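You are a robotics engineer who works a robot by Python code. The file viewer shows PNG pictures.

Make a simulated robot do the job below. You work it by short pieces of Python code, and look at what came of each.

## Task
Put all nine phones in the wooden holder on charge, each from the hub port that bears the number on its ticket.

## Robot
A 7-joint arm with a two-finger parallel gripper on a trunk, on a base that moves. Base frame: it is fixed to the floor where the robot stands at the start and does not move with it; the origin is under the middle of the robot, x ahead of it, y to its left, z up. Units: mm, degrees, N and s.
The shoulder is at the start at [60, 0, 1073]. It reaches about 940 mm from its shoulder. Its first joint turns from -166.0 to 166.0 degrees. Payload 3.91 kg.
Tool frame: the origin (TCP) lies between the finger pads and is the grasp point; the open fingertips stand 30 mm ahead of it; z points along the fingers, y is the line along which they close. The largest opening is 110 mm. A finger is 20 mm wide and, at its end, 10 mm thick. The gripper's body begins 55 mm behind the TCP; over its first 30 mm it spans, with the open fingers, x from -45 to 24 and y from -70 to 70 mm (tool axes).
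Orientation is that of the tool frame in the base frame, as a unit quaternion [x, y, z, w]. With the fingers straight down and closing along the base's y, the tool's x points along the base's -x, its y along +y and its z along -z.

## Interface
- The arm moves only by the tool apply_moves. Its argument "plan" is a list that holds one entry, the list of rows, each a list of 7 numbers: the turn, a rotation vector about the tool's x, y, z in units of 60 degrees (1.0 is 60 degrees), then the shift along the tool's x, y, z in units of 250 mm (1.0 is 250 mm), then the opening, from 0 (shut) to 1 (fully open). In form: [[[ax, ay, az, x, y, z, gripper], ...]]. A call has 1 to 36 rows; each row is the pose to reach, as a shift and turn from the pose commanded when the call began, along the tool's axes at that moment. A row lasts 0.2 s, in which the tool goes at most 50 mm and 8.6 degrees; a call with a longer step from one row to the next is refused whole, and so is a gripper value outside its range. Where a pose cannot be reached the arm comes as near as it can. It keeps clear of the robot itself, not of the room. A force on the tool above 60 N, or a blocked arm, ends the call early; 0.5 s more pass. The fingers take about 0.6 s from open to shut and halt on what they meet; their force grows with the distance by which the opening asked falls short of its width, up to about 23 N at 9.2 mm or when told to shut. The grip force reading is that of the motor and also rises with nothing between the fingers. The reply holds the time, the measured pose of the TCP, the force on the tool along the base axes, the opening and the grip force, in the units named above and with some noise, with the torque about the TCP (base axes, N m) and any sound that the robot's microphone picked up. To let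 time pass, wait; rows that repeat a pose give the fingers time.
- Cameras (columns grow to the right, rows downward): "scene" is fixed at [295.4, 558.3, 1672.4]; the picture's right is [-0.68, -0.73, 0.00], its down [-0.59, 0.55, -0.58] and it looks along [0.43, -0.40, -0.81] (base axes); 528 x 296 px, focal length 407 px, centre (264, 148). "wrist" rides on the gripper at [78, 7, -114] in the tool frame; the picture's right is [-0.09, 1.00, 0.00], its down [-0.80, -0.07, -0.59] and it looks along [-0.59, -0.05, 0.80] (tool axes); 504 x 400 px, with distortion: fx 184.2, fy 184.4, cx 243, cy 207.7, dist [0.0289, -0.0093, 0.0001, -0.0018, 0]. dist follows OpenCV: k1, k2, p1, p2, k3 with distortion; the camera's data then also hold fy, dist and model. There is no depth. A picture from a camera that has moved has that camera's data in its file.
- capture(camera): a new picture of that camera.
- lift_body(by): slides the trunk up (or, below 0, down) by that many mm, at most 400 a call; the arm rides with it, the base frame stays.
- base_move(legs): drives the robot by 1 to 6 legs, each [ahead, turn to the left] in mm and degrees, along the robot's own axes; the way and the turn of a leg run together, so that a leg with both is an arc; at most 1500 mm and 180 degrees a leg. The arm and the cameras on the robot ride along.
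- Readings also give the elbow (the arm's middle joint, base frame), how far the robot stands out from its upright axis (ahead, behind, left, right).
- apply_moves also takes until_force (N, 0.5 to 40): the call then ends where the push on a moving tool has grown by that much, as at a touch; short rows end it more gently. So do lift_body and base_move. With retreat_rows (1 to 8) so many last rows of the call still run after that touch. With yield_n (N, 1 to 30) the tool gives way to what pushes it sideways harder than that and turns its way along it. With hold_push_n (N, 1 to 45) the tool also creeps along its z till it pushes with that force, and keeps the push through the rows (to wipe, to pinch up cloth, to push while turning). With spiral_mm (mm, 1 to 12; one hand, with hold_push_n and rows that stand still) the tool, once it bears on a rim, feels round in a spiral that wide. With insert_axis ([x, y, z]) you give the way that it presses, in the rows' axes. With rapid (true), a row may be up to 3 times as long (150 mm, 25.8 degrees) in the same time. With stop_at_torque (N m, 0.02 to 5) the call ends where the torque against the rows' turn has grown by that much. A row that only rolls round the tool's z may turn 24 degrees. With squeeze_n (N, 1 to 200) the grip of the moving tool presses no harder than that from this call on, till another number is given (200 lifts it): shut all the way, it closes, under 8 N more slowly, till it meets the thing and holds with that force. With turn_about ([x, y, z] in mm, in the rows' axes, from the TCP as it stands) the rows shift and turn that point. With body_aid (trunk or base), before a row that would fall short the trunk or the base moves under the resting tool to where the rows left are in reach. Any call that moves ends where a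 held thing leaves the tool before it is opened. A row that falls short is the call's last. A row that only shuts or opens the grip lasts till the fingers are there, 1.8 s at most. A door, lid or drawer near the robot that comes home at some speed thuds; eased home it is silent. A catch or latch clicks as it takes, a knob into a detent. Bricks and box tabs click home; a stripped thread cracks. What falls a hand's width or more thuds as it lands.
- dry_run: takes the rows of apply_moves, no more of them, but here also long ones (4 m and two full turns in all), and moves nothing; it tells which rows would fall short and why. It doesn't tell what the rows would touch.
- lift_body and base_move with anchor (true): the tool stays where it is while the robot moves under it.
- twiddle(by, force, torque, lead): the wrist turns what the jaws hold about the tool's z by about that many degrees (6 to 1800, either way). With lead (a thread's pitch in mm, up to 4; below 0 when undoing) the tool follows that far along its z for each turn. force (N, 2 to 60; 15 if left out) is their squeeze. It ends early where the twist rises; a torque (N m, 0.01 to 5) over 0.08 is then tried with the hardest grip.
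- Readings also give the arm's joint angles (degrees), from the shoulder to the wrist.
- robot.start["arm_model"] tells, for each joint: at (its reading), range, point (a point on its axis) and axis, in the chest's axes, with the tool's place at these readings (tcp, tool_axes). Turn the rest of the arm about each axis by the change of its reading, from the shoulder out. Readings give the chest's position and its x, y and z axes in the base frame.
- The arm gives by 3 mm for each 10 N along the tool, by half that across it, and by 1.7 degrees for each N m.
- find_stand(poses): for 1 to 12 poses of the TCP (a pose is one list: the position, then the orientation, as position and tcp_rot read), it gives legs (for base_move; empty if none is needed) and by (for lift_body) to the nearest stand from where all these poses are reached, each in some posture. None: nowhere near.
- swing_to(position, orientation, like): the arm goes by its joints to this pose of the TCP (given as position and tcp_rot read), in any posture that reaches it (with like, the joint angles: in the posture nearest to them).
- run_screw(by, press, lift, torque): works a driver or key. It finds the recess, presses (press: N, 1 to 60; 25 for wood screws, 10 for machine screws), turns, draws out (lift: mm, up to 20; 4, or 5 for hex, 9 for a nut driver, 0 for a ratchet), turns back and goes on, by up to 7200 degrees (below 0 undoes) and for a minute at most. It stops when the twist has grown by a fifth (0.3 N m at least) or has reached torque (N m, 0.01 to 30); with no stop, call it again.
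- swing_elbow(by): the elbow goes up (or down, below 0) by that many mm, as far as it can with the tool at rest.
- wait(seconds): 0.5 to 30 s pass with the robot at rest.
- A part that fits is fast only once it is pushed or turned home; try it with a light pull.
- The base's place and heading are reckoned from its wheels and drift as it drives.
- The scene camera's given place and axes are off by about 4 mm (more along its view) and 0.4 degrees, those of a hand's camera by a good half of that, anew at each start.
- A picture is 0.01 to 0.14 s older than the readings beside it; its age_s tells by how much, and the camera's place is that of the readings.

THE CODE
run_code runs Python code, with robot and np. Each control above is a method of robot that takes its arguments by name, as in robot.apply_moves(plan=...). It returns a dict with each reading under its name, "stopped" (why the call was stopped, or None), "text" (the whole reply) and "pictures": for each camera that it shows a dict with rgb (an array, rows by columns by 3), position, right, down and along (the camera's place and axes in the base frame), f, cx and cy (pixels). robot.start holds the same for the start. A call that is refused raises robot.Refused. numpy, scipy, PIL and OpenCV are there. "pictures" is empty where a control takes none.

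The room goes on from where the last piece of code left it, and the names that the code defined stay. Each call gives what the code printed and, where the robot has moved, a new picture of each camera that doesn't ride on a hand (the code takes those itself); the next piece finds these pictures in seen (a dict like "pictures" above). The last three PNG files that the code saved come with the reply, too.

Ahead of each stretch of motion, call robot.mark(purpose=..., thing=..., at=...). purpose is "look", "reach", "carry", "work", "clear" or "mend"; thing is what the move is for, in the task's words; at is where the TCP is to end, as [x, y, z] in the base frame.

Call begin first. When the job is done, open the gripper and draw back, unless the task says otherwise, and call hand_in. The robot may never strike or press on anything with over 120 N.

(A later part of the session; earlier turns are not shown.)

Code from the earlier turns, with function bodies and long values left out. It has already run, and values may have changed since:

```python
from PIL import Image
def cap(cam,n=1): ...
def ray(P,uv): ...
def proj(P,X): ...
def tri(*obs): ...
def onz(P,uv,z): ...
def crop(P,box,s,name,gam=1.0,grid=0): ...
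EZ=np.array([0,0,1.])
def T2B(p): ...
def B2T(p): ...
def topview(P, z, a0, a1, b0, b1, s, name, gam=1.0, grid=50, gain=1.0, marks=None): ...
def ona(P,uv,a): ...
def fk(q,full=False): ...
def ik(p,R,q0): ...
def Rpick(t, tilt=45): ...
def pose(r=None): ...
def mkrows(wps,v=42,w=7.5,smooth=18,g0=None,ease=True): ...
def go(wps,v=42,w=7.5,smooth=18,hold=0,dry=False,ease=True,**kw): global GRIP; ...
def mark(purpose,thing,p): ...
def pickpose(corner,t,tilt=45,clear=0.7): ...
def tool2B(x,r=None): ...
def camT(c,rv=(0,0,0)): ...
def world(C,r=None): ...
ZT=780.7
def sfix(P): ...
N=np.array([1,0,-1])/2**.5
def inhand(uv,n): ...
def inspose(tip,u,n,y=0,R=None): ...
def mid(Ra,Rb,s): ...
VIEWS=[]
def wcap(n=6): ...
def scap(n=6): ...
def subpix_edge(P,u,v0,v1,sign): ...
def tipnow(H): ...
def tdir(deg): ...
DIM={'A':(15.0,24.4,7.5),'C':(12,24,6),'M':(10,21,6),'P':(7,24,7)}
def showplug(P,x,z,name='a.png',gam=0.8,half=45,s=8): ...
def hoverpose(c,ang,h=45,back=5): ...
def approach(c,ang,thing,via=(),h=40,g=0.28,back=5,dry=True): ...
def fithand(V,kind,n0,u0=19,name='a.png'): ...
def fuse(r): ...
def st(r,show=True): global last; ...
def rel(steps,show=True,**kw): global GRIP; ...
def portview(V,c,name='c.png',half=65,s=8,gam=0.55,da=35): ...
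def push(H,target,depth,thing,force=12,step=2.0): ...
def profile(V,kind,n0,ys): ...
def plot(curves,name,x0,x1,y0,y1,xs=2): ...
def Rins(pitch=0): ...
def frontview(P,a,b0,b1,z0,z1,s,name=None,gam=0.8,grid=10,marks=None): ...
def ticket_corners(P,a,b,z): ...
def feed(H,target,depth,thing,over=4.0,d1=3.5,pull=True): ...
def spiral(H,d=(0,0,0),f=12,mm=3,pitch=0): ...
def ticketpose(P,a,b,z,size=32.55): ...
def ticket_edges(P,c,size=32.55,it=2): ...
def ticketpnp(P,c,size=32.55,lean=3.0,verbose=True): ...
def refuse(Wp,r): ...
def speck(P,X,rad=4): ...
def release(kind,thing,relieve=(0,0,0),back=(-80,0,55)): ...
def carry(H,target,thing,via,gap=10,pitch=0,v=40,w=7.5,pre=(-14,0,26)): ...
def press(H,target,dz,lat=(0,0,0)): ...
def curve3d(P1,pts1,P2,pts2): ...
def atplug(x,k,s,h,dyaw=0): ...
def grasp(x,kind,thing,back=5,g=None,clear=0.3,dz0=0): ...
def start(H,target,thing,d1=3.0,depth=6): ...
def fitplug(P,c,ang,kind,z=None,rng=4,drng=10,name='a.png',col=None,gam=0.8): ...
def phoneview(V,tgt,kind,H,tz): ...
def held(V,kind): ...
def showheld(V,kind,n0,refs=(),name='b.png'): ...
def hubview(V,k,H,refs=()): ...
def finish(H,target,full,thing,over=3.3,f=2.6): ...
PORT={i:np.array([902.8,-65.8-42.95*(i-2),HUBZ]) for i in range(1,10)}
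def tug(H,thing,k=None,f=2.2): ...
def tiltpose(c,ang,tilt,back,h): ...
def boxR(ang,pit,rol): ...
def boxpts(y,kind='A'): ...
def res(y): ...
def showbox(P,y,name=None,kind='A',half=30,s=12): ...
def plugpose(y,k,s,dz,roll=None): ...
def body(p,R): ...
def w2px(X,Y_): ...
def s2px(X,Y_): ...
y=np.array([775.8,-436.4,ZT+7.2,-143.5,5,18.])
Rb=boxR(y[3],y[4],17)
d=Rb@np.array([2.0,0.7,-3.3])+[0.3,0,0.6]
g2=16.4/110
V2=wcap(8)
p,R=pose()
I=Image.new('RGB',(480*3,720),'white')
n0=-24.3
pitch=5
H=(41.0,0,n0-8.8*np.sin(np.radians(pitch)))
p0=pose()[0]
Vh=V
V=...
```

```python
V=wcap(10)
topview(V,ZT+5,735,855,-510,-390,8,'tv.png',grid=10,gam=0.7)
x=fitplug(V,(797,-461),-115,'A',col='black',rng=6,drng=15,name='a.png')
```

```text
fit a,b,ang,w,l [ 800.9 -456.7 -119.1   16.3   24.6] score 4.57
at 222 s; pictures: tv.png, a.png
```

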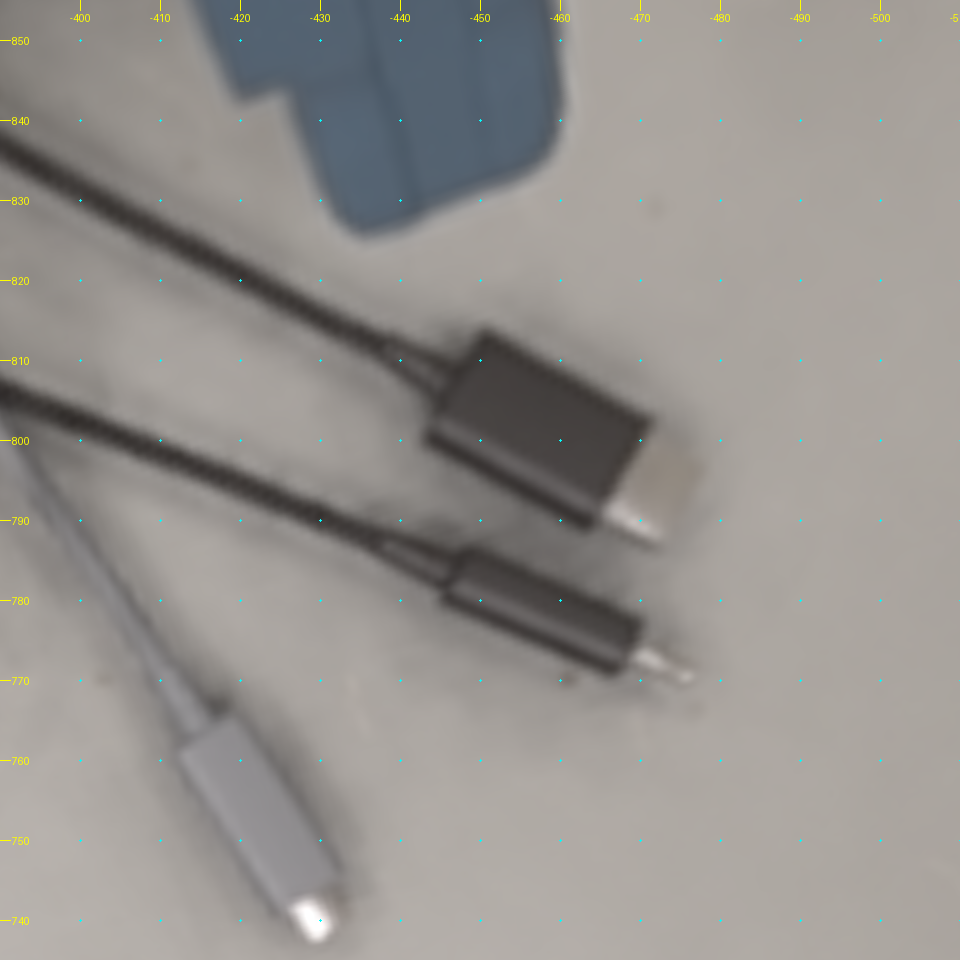

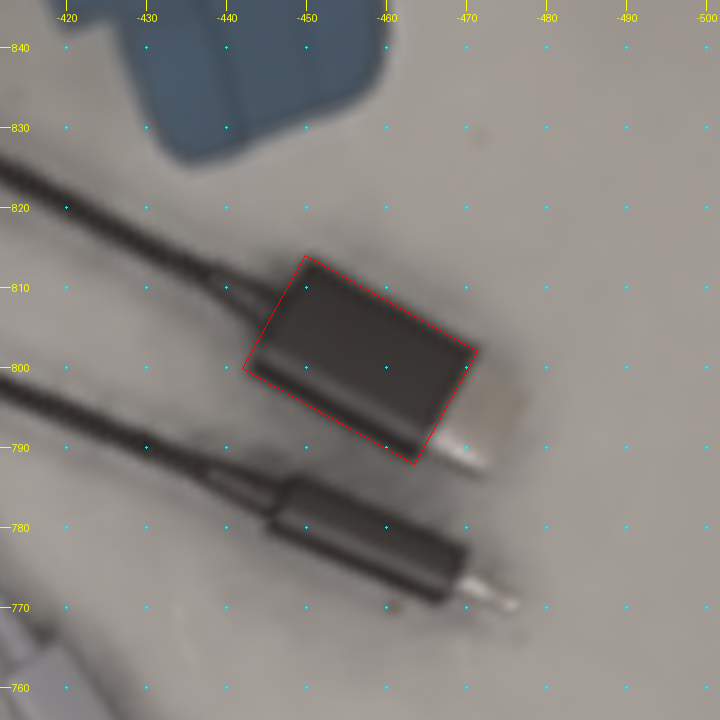

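```python
p,R=hoverpose(x[:2]+[0.5,0],x[2],24,5.8); g=26/110
wp=[(p+[0,0,22],R,g),(p,R,g)]
r=go(wp,dry=True); mark('mend','USB plug of the black cable for port 9',p); go(wp)
V=wcap(8); x=fitplug(V,x[:2],x[2],'A',col='black',name='a.png')
topview(V,ZT+4,755,845,-500,-410,9,'tv.png',grid=10,gam=0.7)
```

```text
10 every row is in reach
t 224.4 P [ 811.1 -440.1  832.6] F [ 0.  -0.4 -0.7] mF None w 25.6 q [ 10  60  -3  83 -47  62 -42]
fit a,b,ang,w,l [ 802.1 -457.7 -119.4   15.2   25.4] score 4.18
at 224 s; pictures: scene, a.png, tv.png
```

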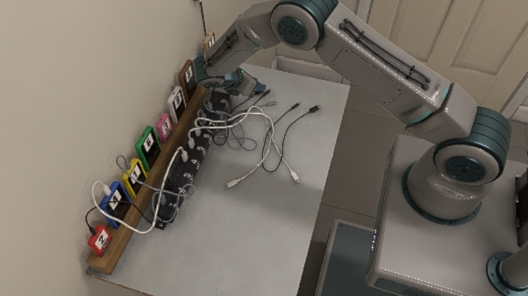

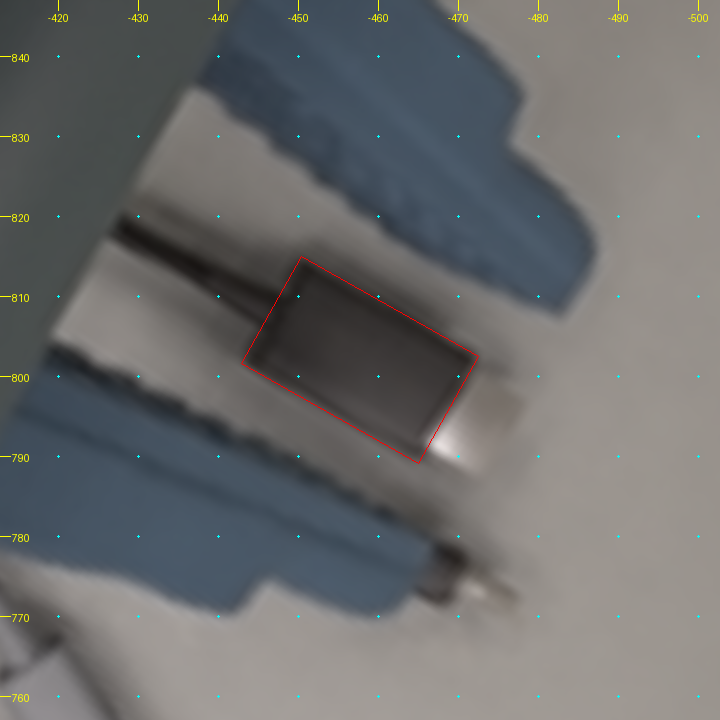

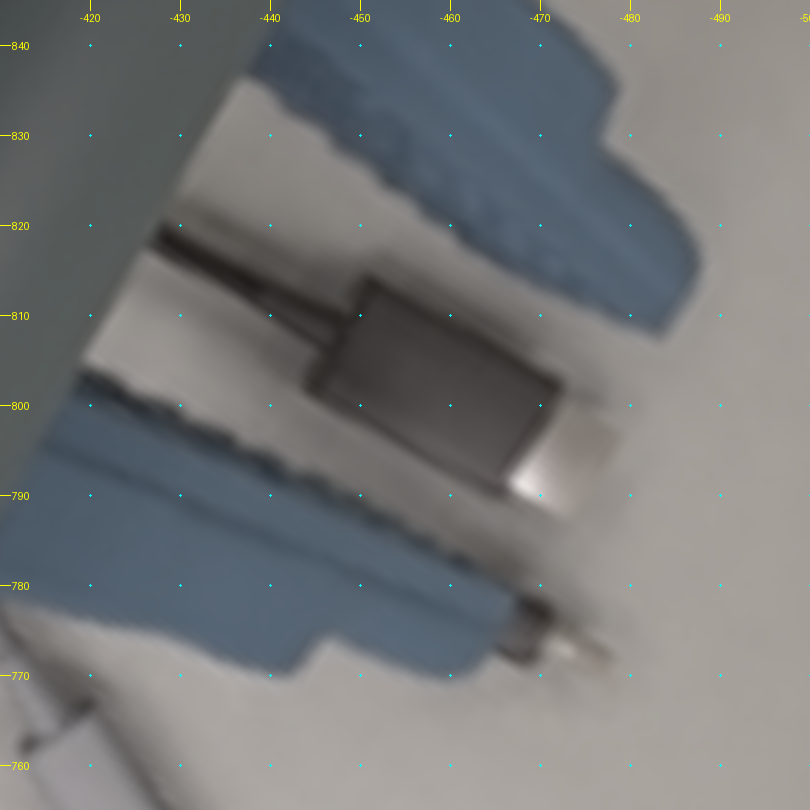

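```python
xs=x.copy(); sd=np.cross(EZ,tdir(x[2])); 
mark('mend','USB plug of the black cable for port 9',atplug(x,-5.8,2.5,0)[0])
go([(*atplug(x,-5.8,0.5,10),21/110),(*atplug(x,-5.8,1.0,4.5),21/110)],v=14,smooth=5)
p=atplug(x,-5.8,2.6,0)[0]; d=p+[0,0,-0.3]-pose()[0]; g2=17.5/110
r=rel([(d*[.9,.9,.3],g2),(d,g2),(d,g2),(d,g2)])
print('height over contact',pose()[0][2]-p[2])
V=wcap(6); fithand(V,'A',-24.5,name='a.png')
```

```text
t 225.2 P [ 813.6 -440.4  813.1] F [-0.4  0.5 -0.1] mF None w 21.0 q [ 10  62  -3  81 -47  62 -41]
t 226.1 P [ 813.5 -440.7  808. ] F [ 0.2 -0.3 -0.2] mF [0.3 0.2 0.1] w 17.9 q [ 10  63  -3  81 -47  62 -41]
height over contact -0.9882674979359081
at 226 s; pictures: scene, a.png
```

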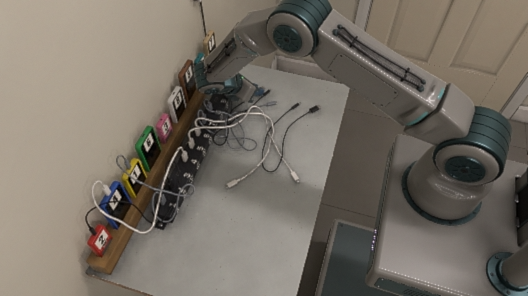

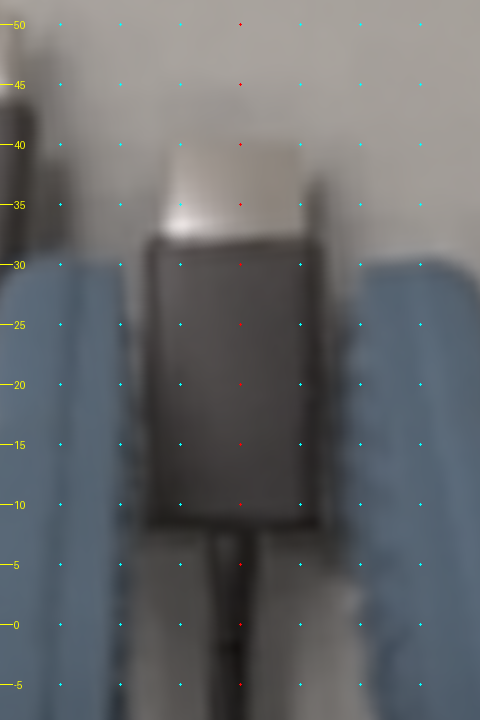

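```python
r=rel([((0,0,-1.3),g2)]*3)
fz=B2T(r['mean force'])[2]; print(pose()[0][2]-p[2],fz)
if fz>1.0:
    zc=pose()[0][2]; up=fz/5+0.1
    rel([((0,0,up),g2),((0,0,up),0),((0,0,up),0)])
    V=wcap(8); n0=-(28.28-3.75)-(pose()[0][2]-zc-0.1); print(n0); showheld(V,'A',n0,[VIEWS[70]])
```

```text
t 226.8 P [ 812.8 -441.2  807.7] F [1.  0.1 1.1] mF [0.5 0.6 1.3] w 17.6 q [ 10  63  -3  81 -47  61 -41]
-1.2676764862087566 1.34
t 227.7 P [ 812.8 -440.9  807.8] F [0.4 0.  0.4] mF [-0.1 -0.   0.3] w 14.9 q [ 10  63  -3  81 -47  62 -41]
-24.545123054902255
at 228 s; pictures: scene, b.png
```

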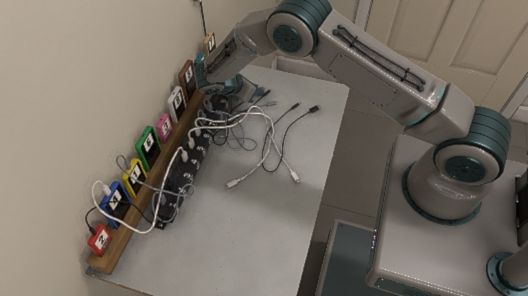

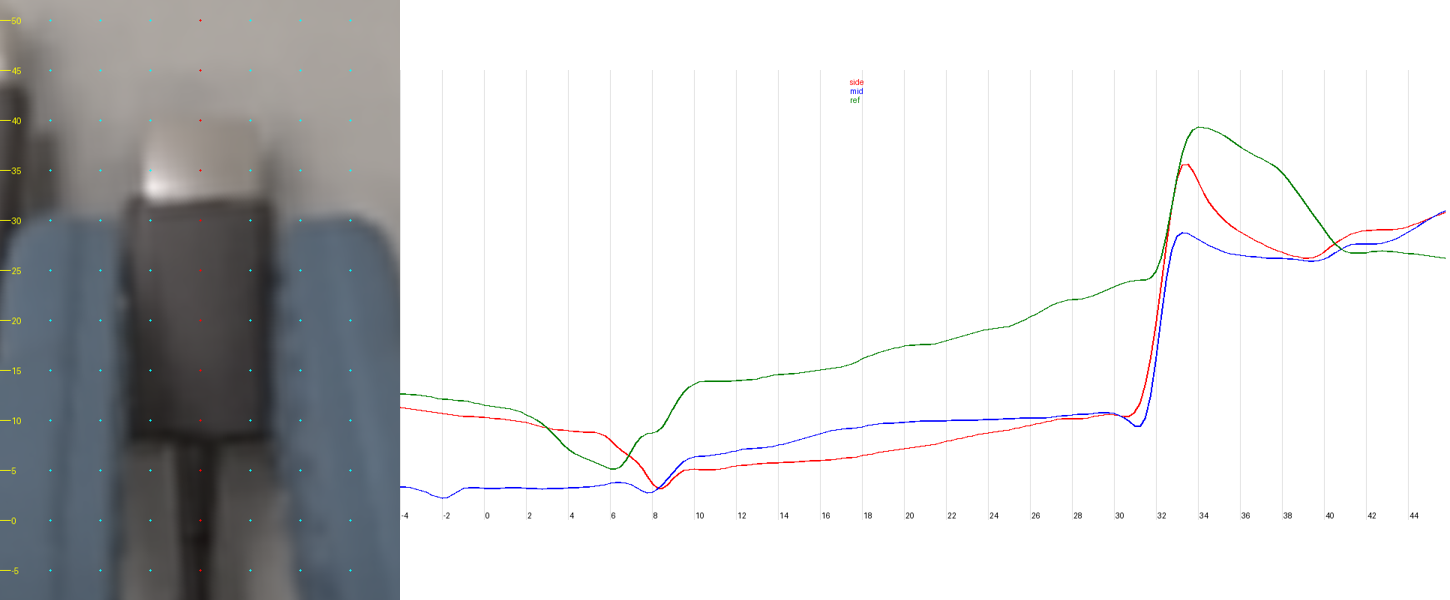

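```python
pitch=4; H=(40.2,0,n0-8.8*np.sin(np.radians(pitch))); p0=pose()[0]; Vh=V
V=carry(H,PORT[9],'USB plug of the black cable to port 9',[(p0+[0,4,42],0.04),((830,-415,888),0.6),((864,-386,884),1.0)],pitch=pitch,pre=(-4,-8,12))
hubview(V,9,H,[Vh]); crop(V,(0,0,504,400),2.5,'w.png',0.7)
```

```text
17 every row is in reach
t 229.9 P [ 827.  -419.8  877.8] F [ 0.2 -0.1 -0.1] mF None w 0.1 q [ 24  44   6  95 -28  37 -31]
    ['stopped in row 9: the held thing left the tool; the commanded pose is now the measured one']
tip [ 819.5 -436.3  833.9]
at 230 s; pictures: scene, b.png, w.png
```

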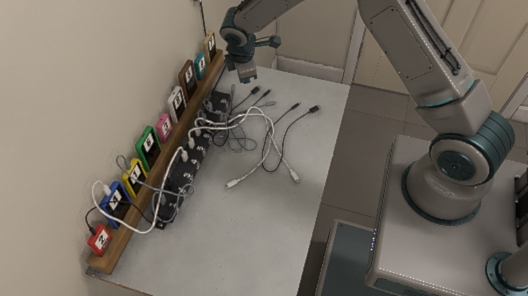

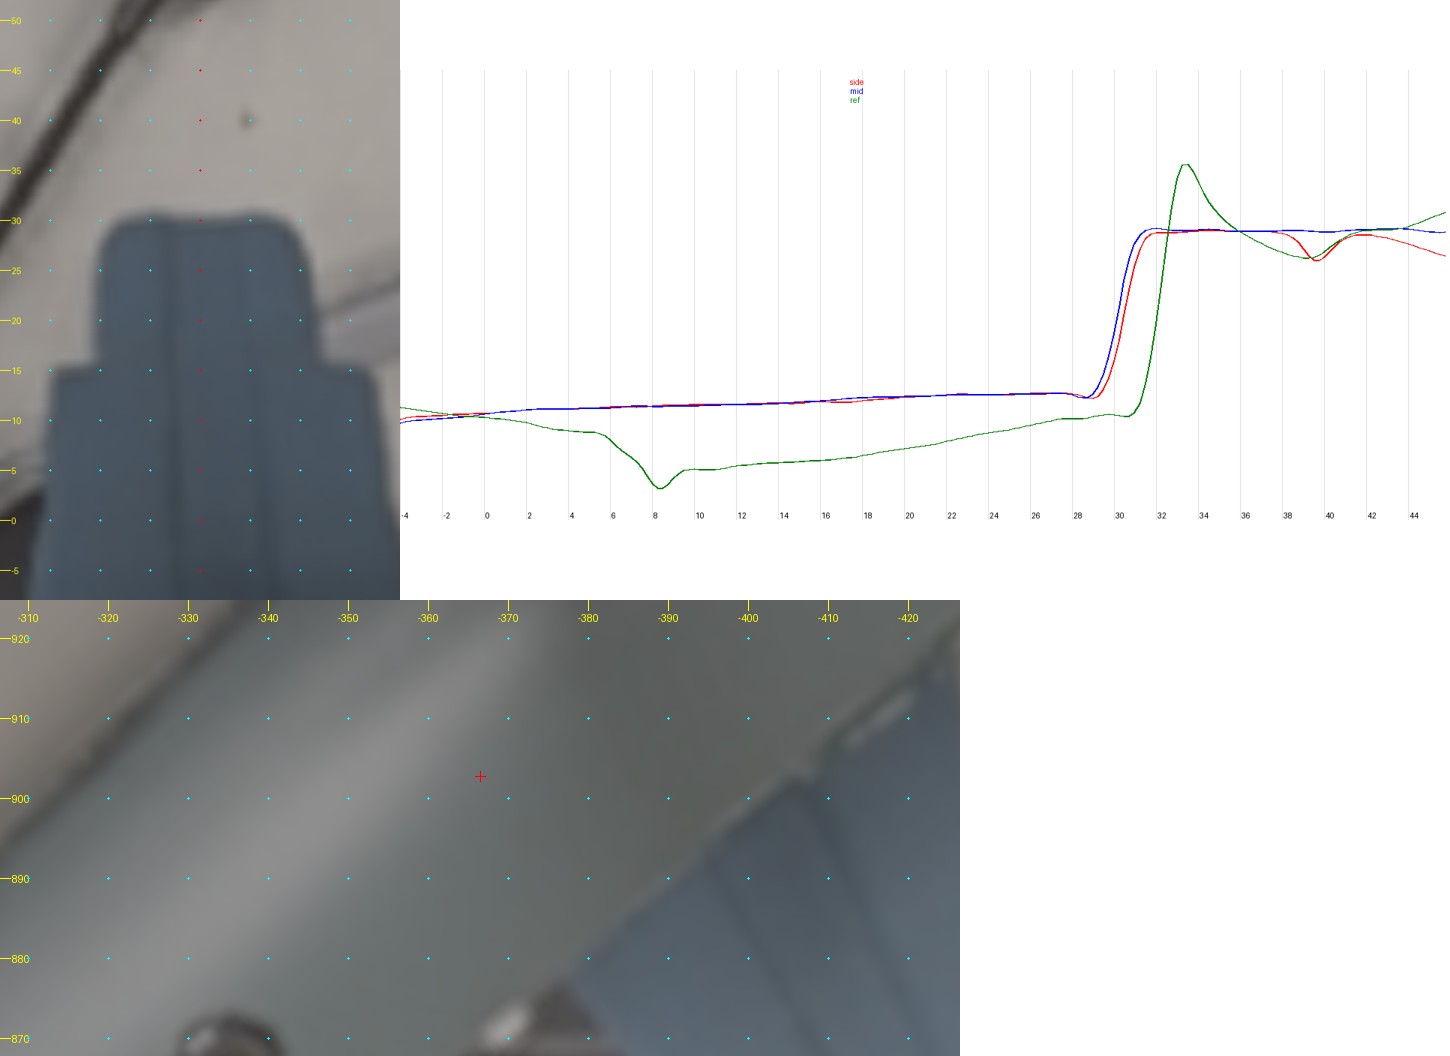

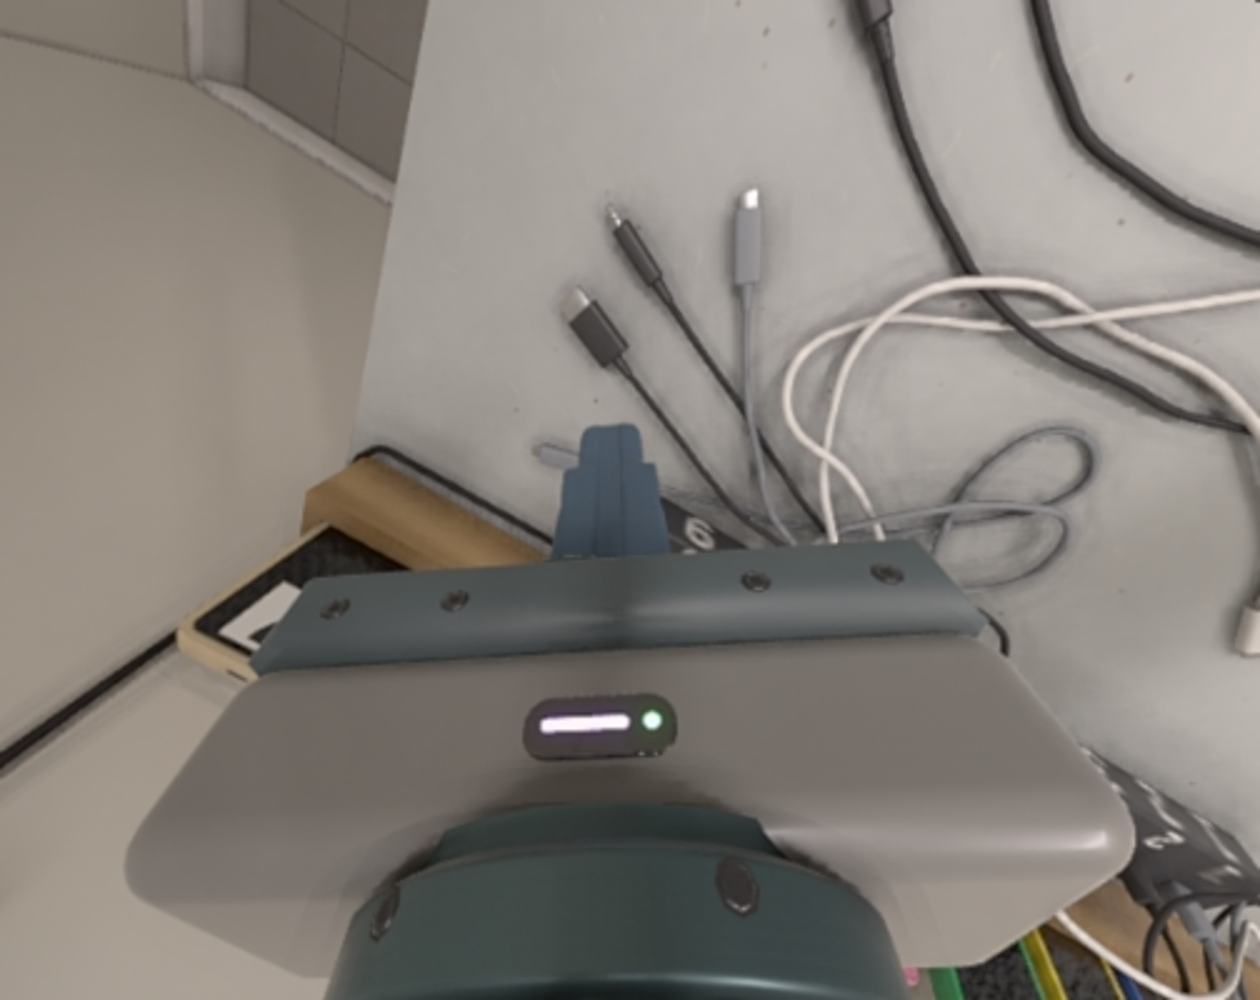

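```python
print(last['text'])
V=wcap(10); x=fitplug(V,x[:2],x[2],'A',col='black',rng=8,drng=15,name='a.png')
idx=[i for i,Q in enumerate(VIEWS) if 13.5<Q['r']['grip_width']<16]
for i in idx:
    Q=VIEWS[i]; print(i,Q['r']['grip_width'],np.round(B2T(Q['r']['position']),1))
sel=[i for i in idx if B2T(VIEWS[i]['r']['position'])[2]<816]
I=Image.new('RGB',(240*len(sel),360))
for j,i in enumerate(sel): I.paste(fithand(VIEWS[i],'A',-24.5,name=None).resize((240,360)),(240*j,0))
I.save('b.png'); print(sel)
```

```text
time_s: 229.9
position: [927.3, 28.7, 877.8]
tcp_rot: [-0.504, 0.856, -0.119, 0.012]
contact_force: [0.2, 0.0, -0.1]
wrist_torque: [0.01, 0.0, -0.04]
grip_width: 0.1
gripper_force: 15.8
joint angles: [23.9, 44.5, 6.1, 95.0, -27.6, 37.3, -31.4]
elbow: [646.0, 13.6, 1319.7]
joints allow a turn about the tool's z of: [270.0, -160.0]
trunk travel left (down, up): [-518.0, 92.0]
robot x, y, heading: [299.9, -39.9, 27.4]
stands out: [633.0, 250.0, 258.0, 278.0]
chest position: [301.3, -39.4, 1071.9]
chest axes: [[0.8851, 0.4655, 0.0], [-0.4655, 0.8851, -0.0001], [0.0, 0.0001, 1.0]]
stopped in row 9: the held thing left the tool; the commanded pose is now the measured one
fit a,b,ang,w,l [ 809.9 -466.4 -117.5   16.5   22.6] score 2.58
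0 15.2 [878.8 -73.8 904.6]
1 15.2 [881.6 -64.7 856.2]
2 15.2 [881.7 -67.5 851.7]
3 15.2 [876.  -63.9 842.8]
4 15.2 [876.1 -63.9 842.8]
7 14.8 [655.7  30.  809.3]
8 14.9 [657.3  32.5 811.1]
9 14.9 [878.8 -22.7 861. ]
10 14.9 [879.3 -21.9 853. ]
11 14.9 [880.7 -23.7 857.3]
12 14.9 [880.6 -22.6 848.1]
13 14.9 [880.6 -22.8 847.8]
14 14.9 [881.2 -23.2 846.4]
28 15.0 [758.5   2.1 810.1]
29 15.0 [ 878.7 -153.2  861.4]
30 15.0 [ 877.9 -151.7  853.3]
31 14.9 [ 877.4 -151.7  844.4]
49 15.1 [ 753.8 -235.2  810.1]
50 15.1 [ 881.4 -240.1  865.6]
51 15.1 [ 880.6 -237.6  853.7]
52 15.1 [ 879.7 -237.7  846.6]
53 15.1 [ 880.4 -237.2  847.4]
56 15.2 [ 672.2 -217.   808.7]
57 15.2 [ 881.7 -196.2  866.6]
58 15.2 [ 882.3 -195.3  847.1]
59 15.2 [ 883.1 -195.7  847.8]
62 14.8 [ 835.1 -449.6  808.4]
63 14.8 [ 880.4 -278.6  864.5]
64 14.8 [ 877.8 -281.   844. ]
65 14.8 [ 877.6 -281.1  845.4]
70 15.1 [ 730.  -386.5  808.9]
71 15.0 [ 880.  -323.3  864. ]
72 15.0 [ 878.8 -323.6  846. ]
73 15.0 [ 878.9 -323.7  846.6]
81 14.9 [ 784.2 -422.8  813.2]
86 14.9 [ 812.8 -440.9  807.8]
[7, 8, 28, 49, 56, 62, 70, 81, 86]
at 230 s; pictures: a.png
```

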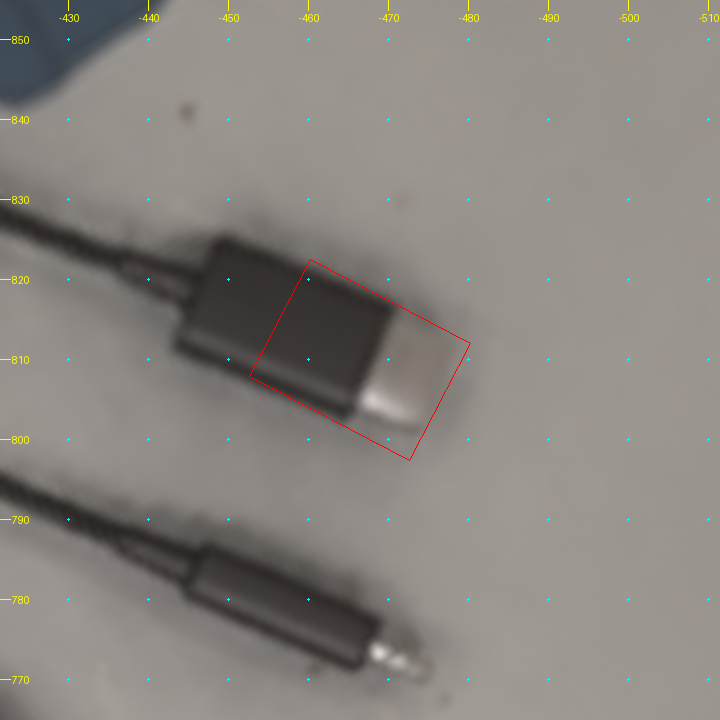

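```python
I=Image.new('RGB',(320*5,480*2))
for j,i in enumerate(sel): I.paste(fithand(VIEWS[i],'A',-24.5,name=None).resize((320,480)),(320*(j%5),480*(j//5)))
I.save('c.png')
x=fitplug(V,(814,-456.5),-113,'A',col='black',rng=3,drng=5,name='a.png')
S=scap(16); crop(S,(170,60,330,180),9,'s.png',0.7)
```

```text
fit a,b,ang,w,l [ 814.  -456.9 -112.4   16.2   24.4] score 4.76
at 230 s; pictures: c.png, a.png, s.png
```

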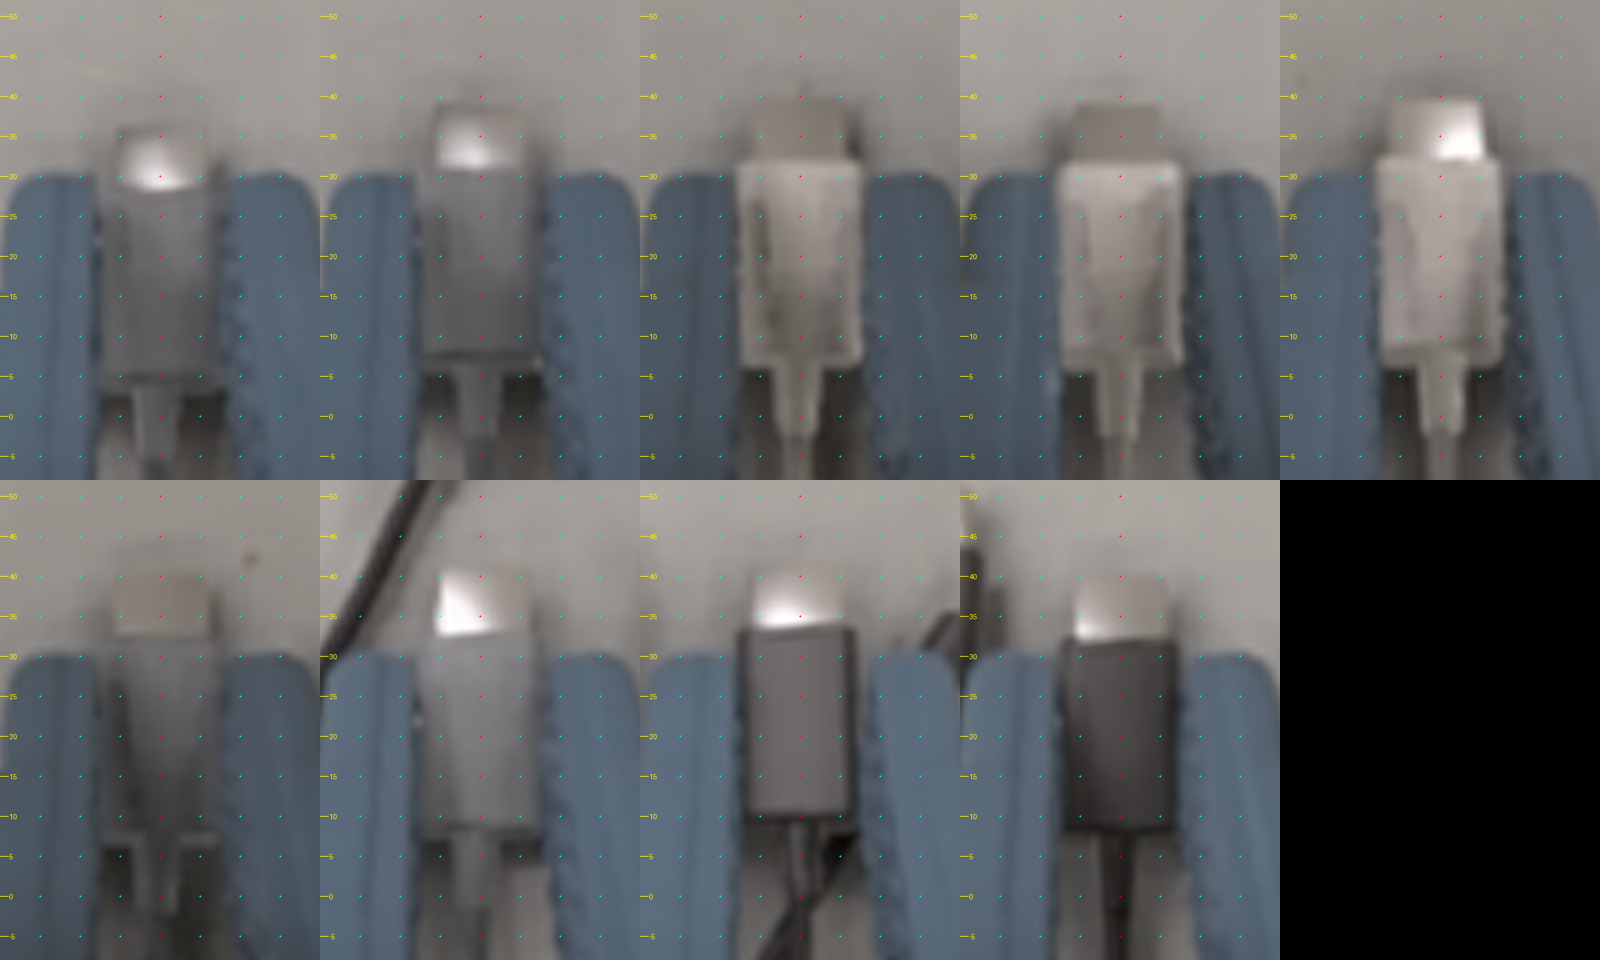

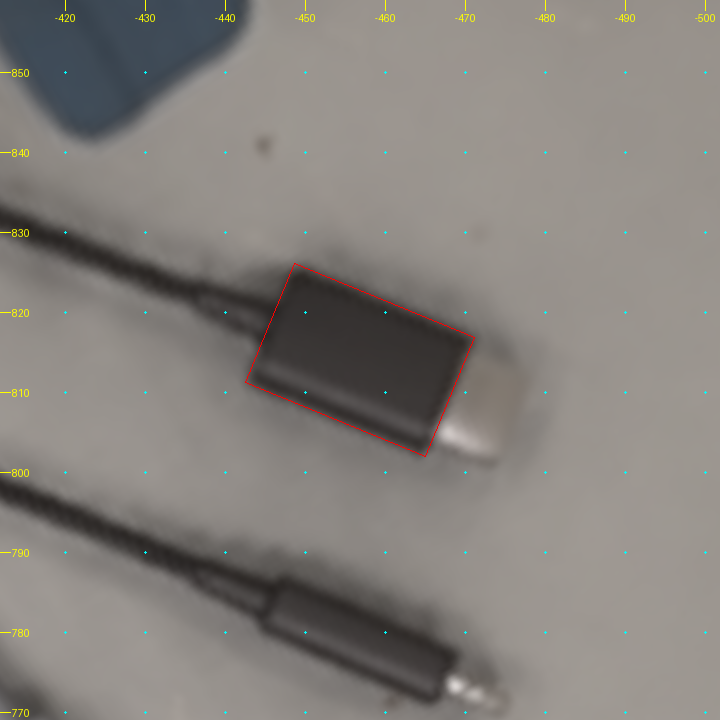

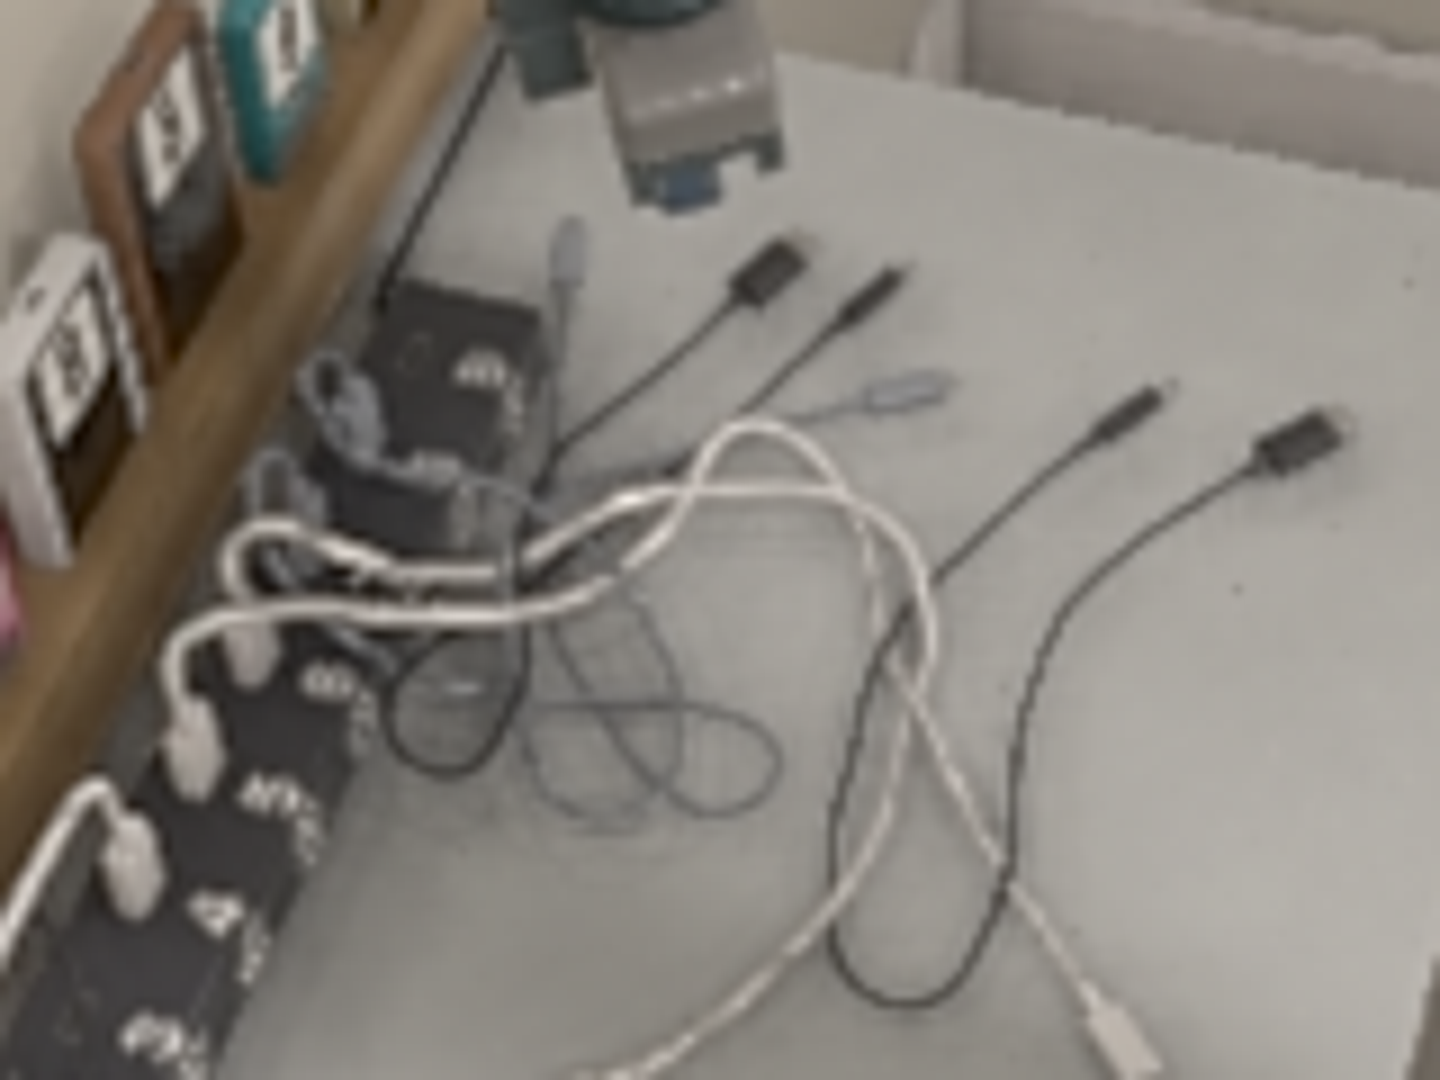

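```python
p,R=hoverpose(x[:2]+[0.9,-0.8],x[2],22,4.4); g=28/110
wp=[(p+[0,0,22],R,g),(p,R,g)]
r=go(wp,dry=True); mark('mend','USB plug of the black cable for port 9',p); go(wp)
V=wcap(8); x=fitplug(V,x[:2]+[0.9,-0.8],x[2],'A',col='black',name='a.png')
def grasp2(x,kind,thing,back=5,g=None,low=-1.3,purpose='reach'):
    w,l,h=DIM[kind]; g=(w+11)/110 if g is None else g
    p,R=hoverpose(x[:2],x[2],0,back); mark(purpose,thing,p)
    go([(p+[0,0,16],R,g),(p+[0,0,4],R,g)] if pose()[0][2]-p[2]>26 else [(p+[0,0,4],R,g)],v=16,smooth=8)
    d=p+[0,0,low]-pose()[0]; g2=max(g-5/110,(w+4)/110)
    r=rel([(d*[.9,.9,.7],g2),(d,g2),(d,g2),(d,g2)])
    fz=B2T(r.get('mean force',r['contact_force']))[2]
    if fz<0.8:
        r=rel([((0,0,-1.0),g2)]*3); fz=B2T(r['mean force'])[2]
    zc=pose()[0][2]; up=max(fz,0)/5+0.05
    print('height over nominal contact %.1f, fz %.1f'%(zc-p[2],fz))
    if fz<0.8 or zc-p[2]>1.6: print('NOT SHUT'); return wcap(),None
    r=rel([((0,0,up),g2),((0,0,up),0),((0,0,up),0),((0,0,up),0)]); print('grip force',r['gripper_force'])
    return wcap(8), -(28.28-h/2)-max(0,pose()[0][2]-zc-0.1)*0.5
```

```text
9 every row is in reach
t 232.3 P [ 821.1 -441.   831.7] F [0.  0.4 0. ] mF None w 27.2 q [  9  59  -4  84 -50  58 -44]
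fit a,b,ang,w,l [ 814.1 -457.9 -112.8   15.1   24.9] score 4.59
at 232 s; pictures: scene, a.png
```

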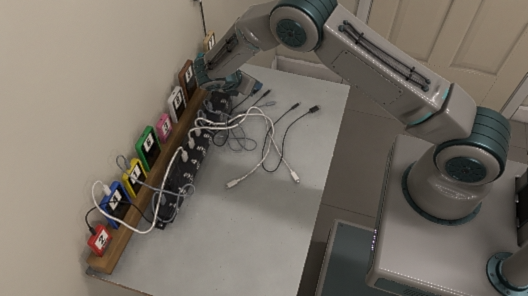

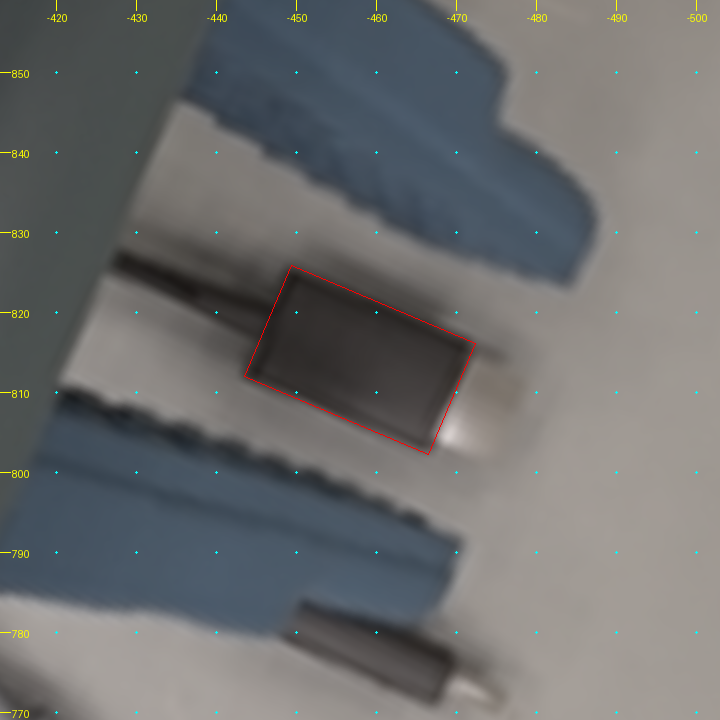

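```python
V,n0=grasp2(x,'A','USB plug of the black cable for port 9',back=4.2,g=24/110,purpose='mend'); Vh=V
if n0 is not None:
    p0,R0=pose(); mark('carry','USB plug of the black cable to port 9',p0+[0,-6,32])
    r=go([(p0+[0,-6,32],R0,0)],v=16); print('grip force',r['gripper_force'])
    V=wcap(8)
    I=Image.new('RGB',(480*2,720),'white')
    for j,Q in enumerate([Vh,V]): I.paste(fithand(Q,'A',-24.5,name=None),(480*j,0))
    I.save('a.png'); showheld(V,'A',n0,[Vh])
```

```text
t 233.3 P [ 821.3 -440.2  813.8] F [ 0.5 -0.1 -0.2] mF None w 24.4 q [  9  61  -4  83 -50  58 -43]
t 234.4 P [ 820.5 -441.2  807.3] F [-1.  -0.2  2.7] mF [ 0.3 -0.4  1.1] w 19.4 q [  9  62  -5  83 -50  57 -43]
height over nominal contact -1.7, fz 1.1
t 235.5 P [ 820.1 -441.6  807.9] F [0.6 0.7 3.5] mF [-0.5 -0.1  3.3] w 15.3 q [  9  62  -5  83 -50  57 -43]
grip force 23.4
t 236.6 P [ 821.9 -446.8  840.4] F [-0.3  0.4  0.6] mF None w 15.3 q [  9  58  -4  84 -50  58 -45]
grip force 23.0
at 237 s; pictures: scene, a.png, b.png
```

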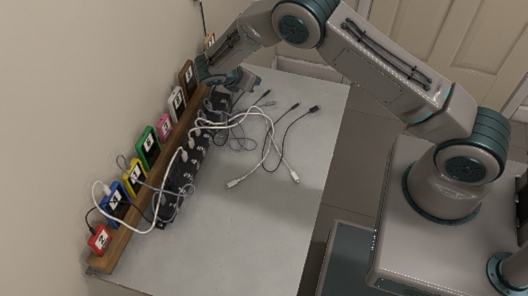

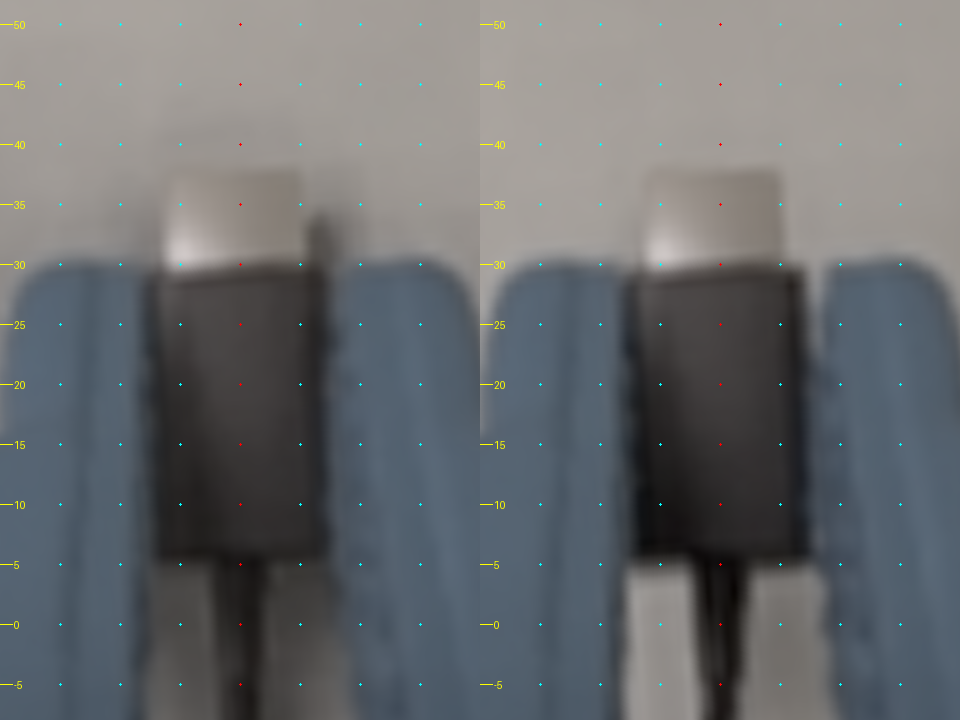

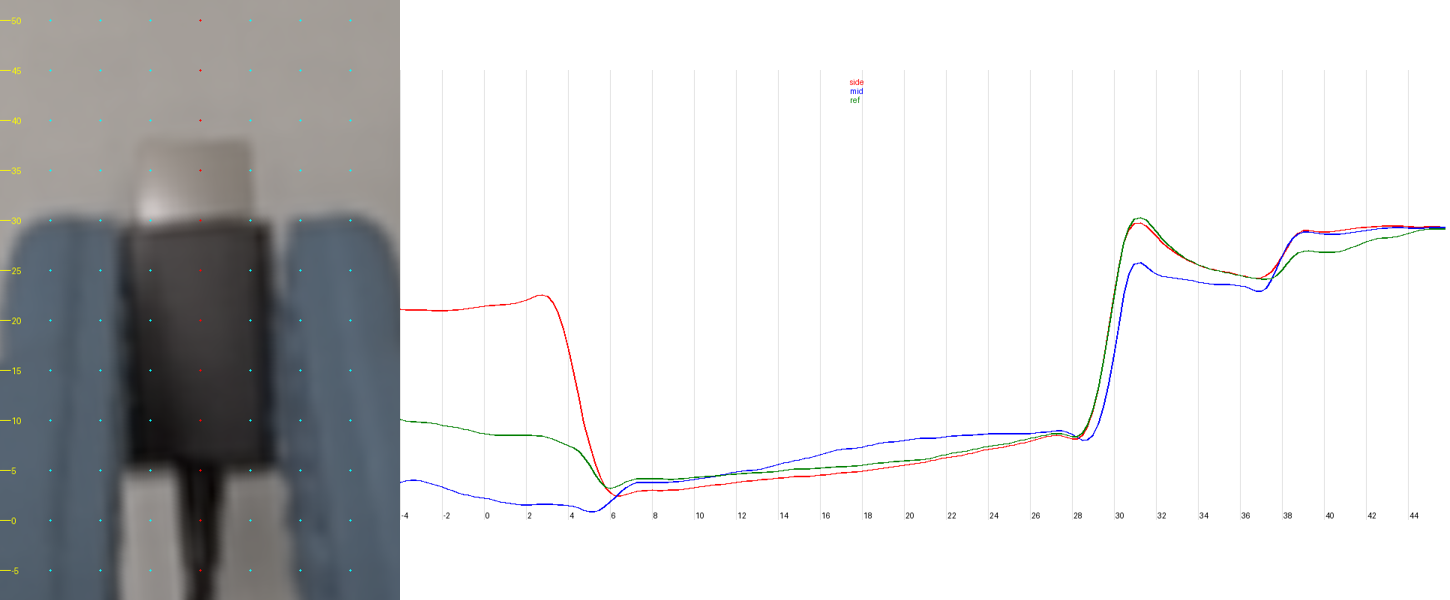

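```python
pitch=4; H=(38.0,0.3,n0-7*np.sin(np.radians(pitch))); p0,R0=pose(); R1=Rins(pitch)
wp=[((826,-456,878),mid(R0,R1,0.45),0),((846,-442,890),mid(R0,R1,0.9),0)]
r=go(wp,dry=True,w=6); mark('carry','USB plug of the black cable to port 9',inspose(PORT[9]+[0,0,10],H[0],H[2],H[1],R=R1)[0])
r=go(wp,w=6); print('grip force',r['gripper_force']); V=wcap(8)
I=Image.new('RGB',(480*2,720),'white')
for j,Q in enumerate([Vh,V]): I.paste(fithand(Q,'A',-24.5,name=None),(480*j,0))
I.save('a.png'); crop(V,(0,0,504,400),2.5,'w.png',0.7)
```

```text
18 every row is in reach
t 240.7 P [ 845.9 -443.5  888.8] F [-0.1 -0.6 -0.8] mF None w 15.3 q [ 51  45  28 106  -9   5 -35]
grip force 23.2
at 241 s; pictures: scene, a.png, w.png
```

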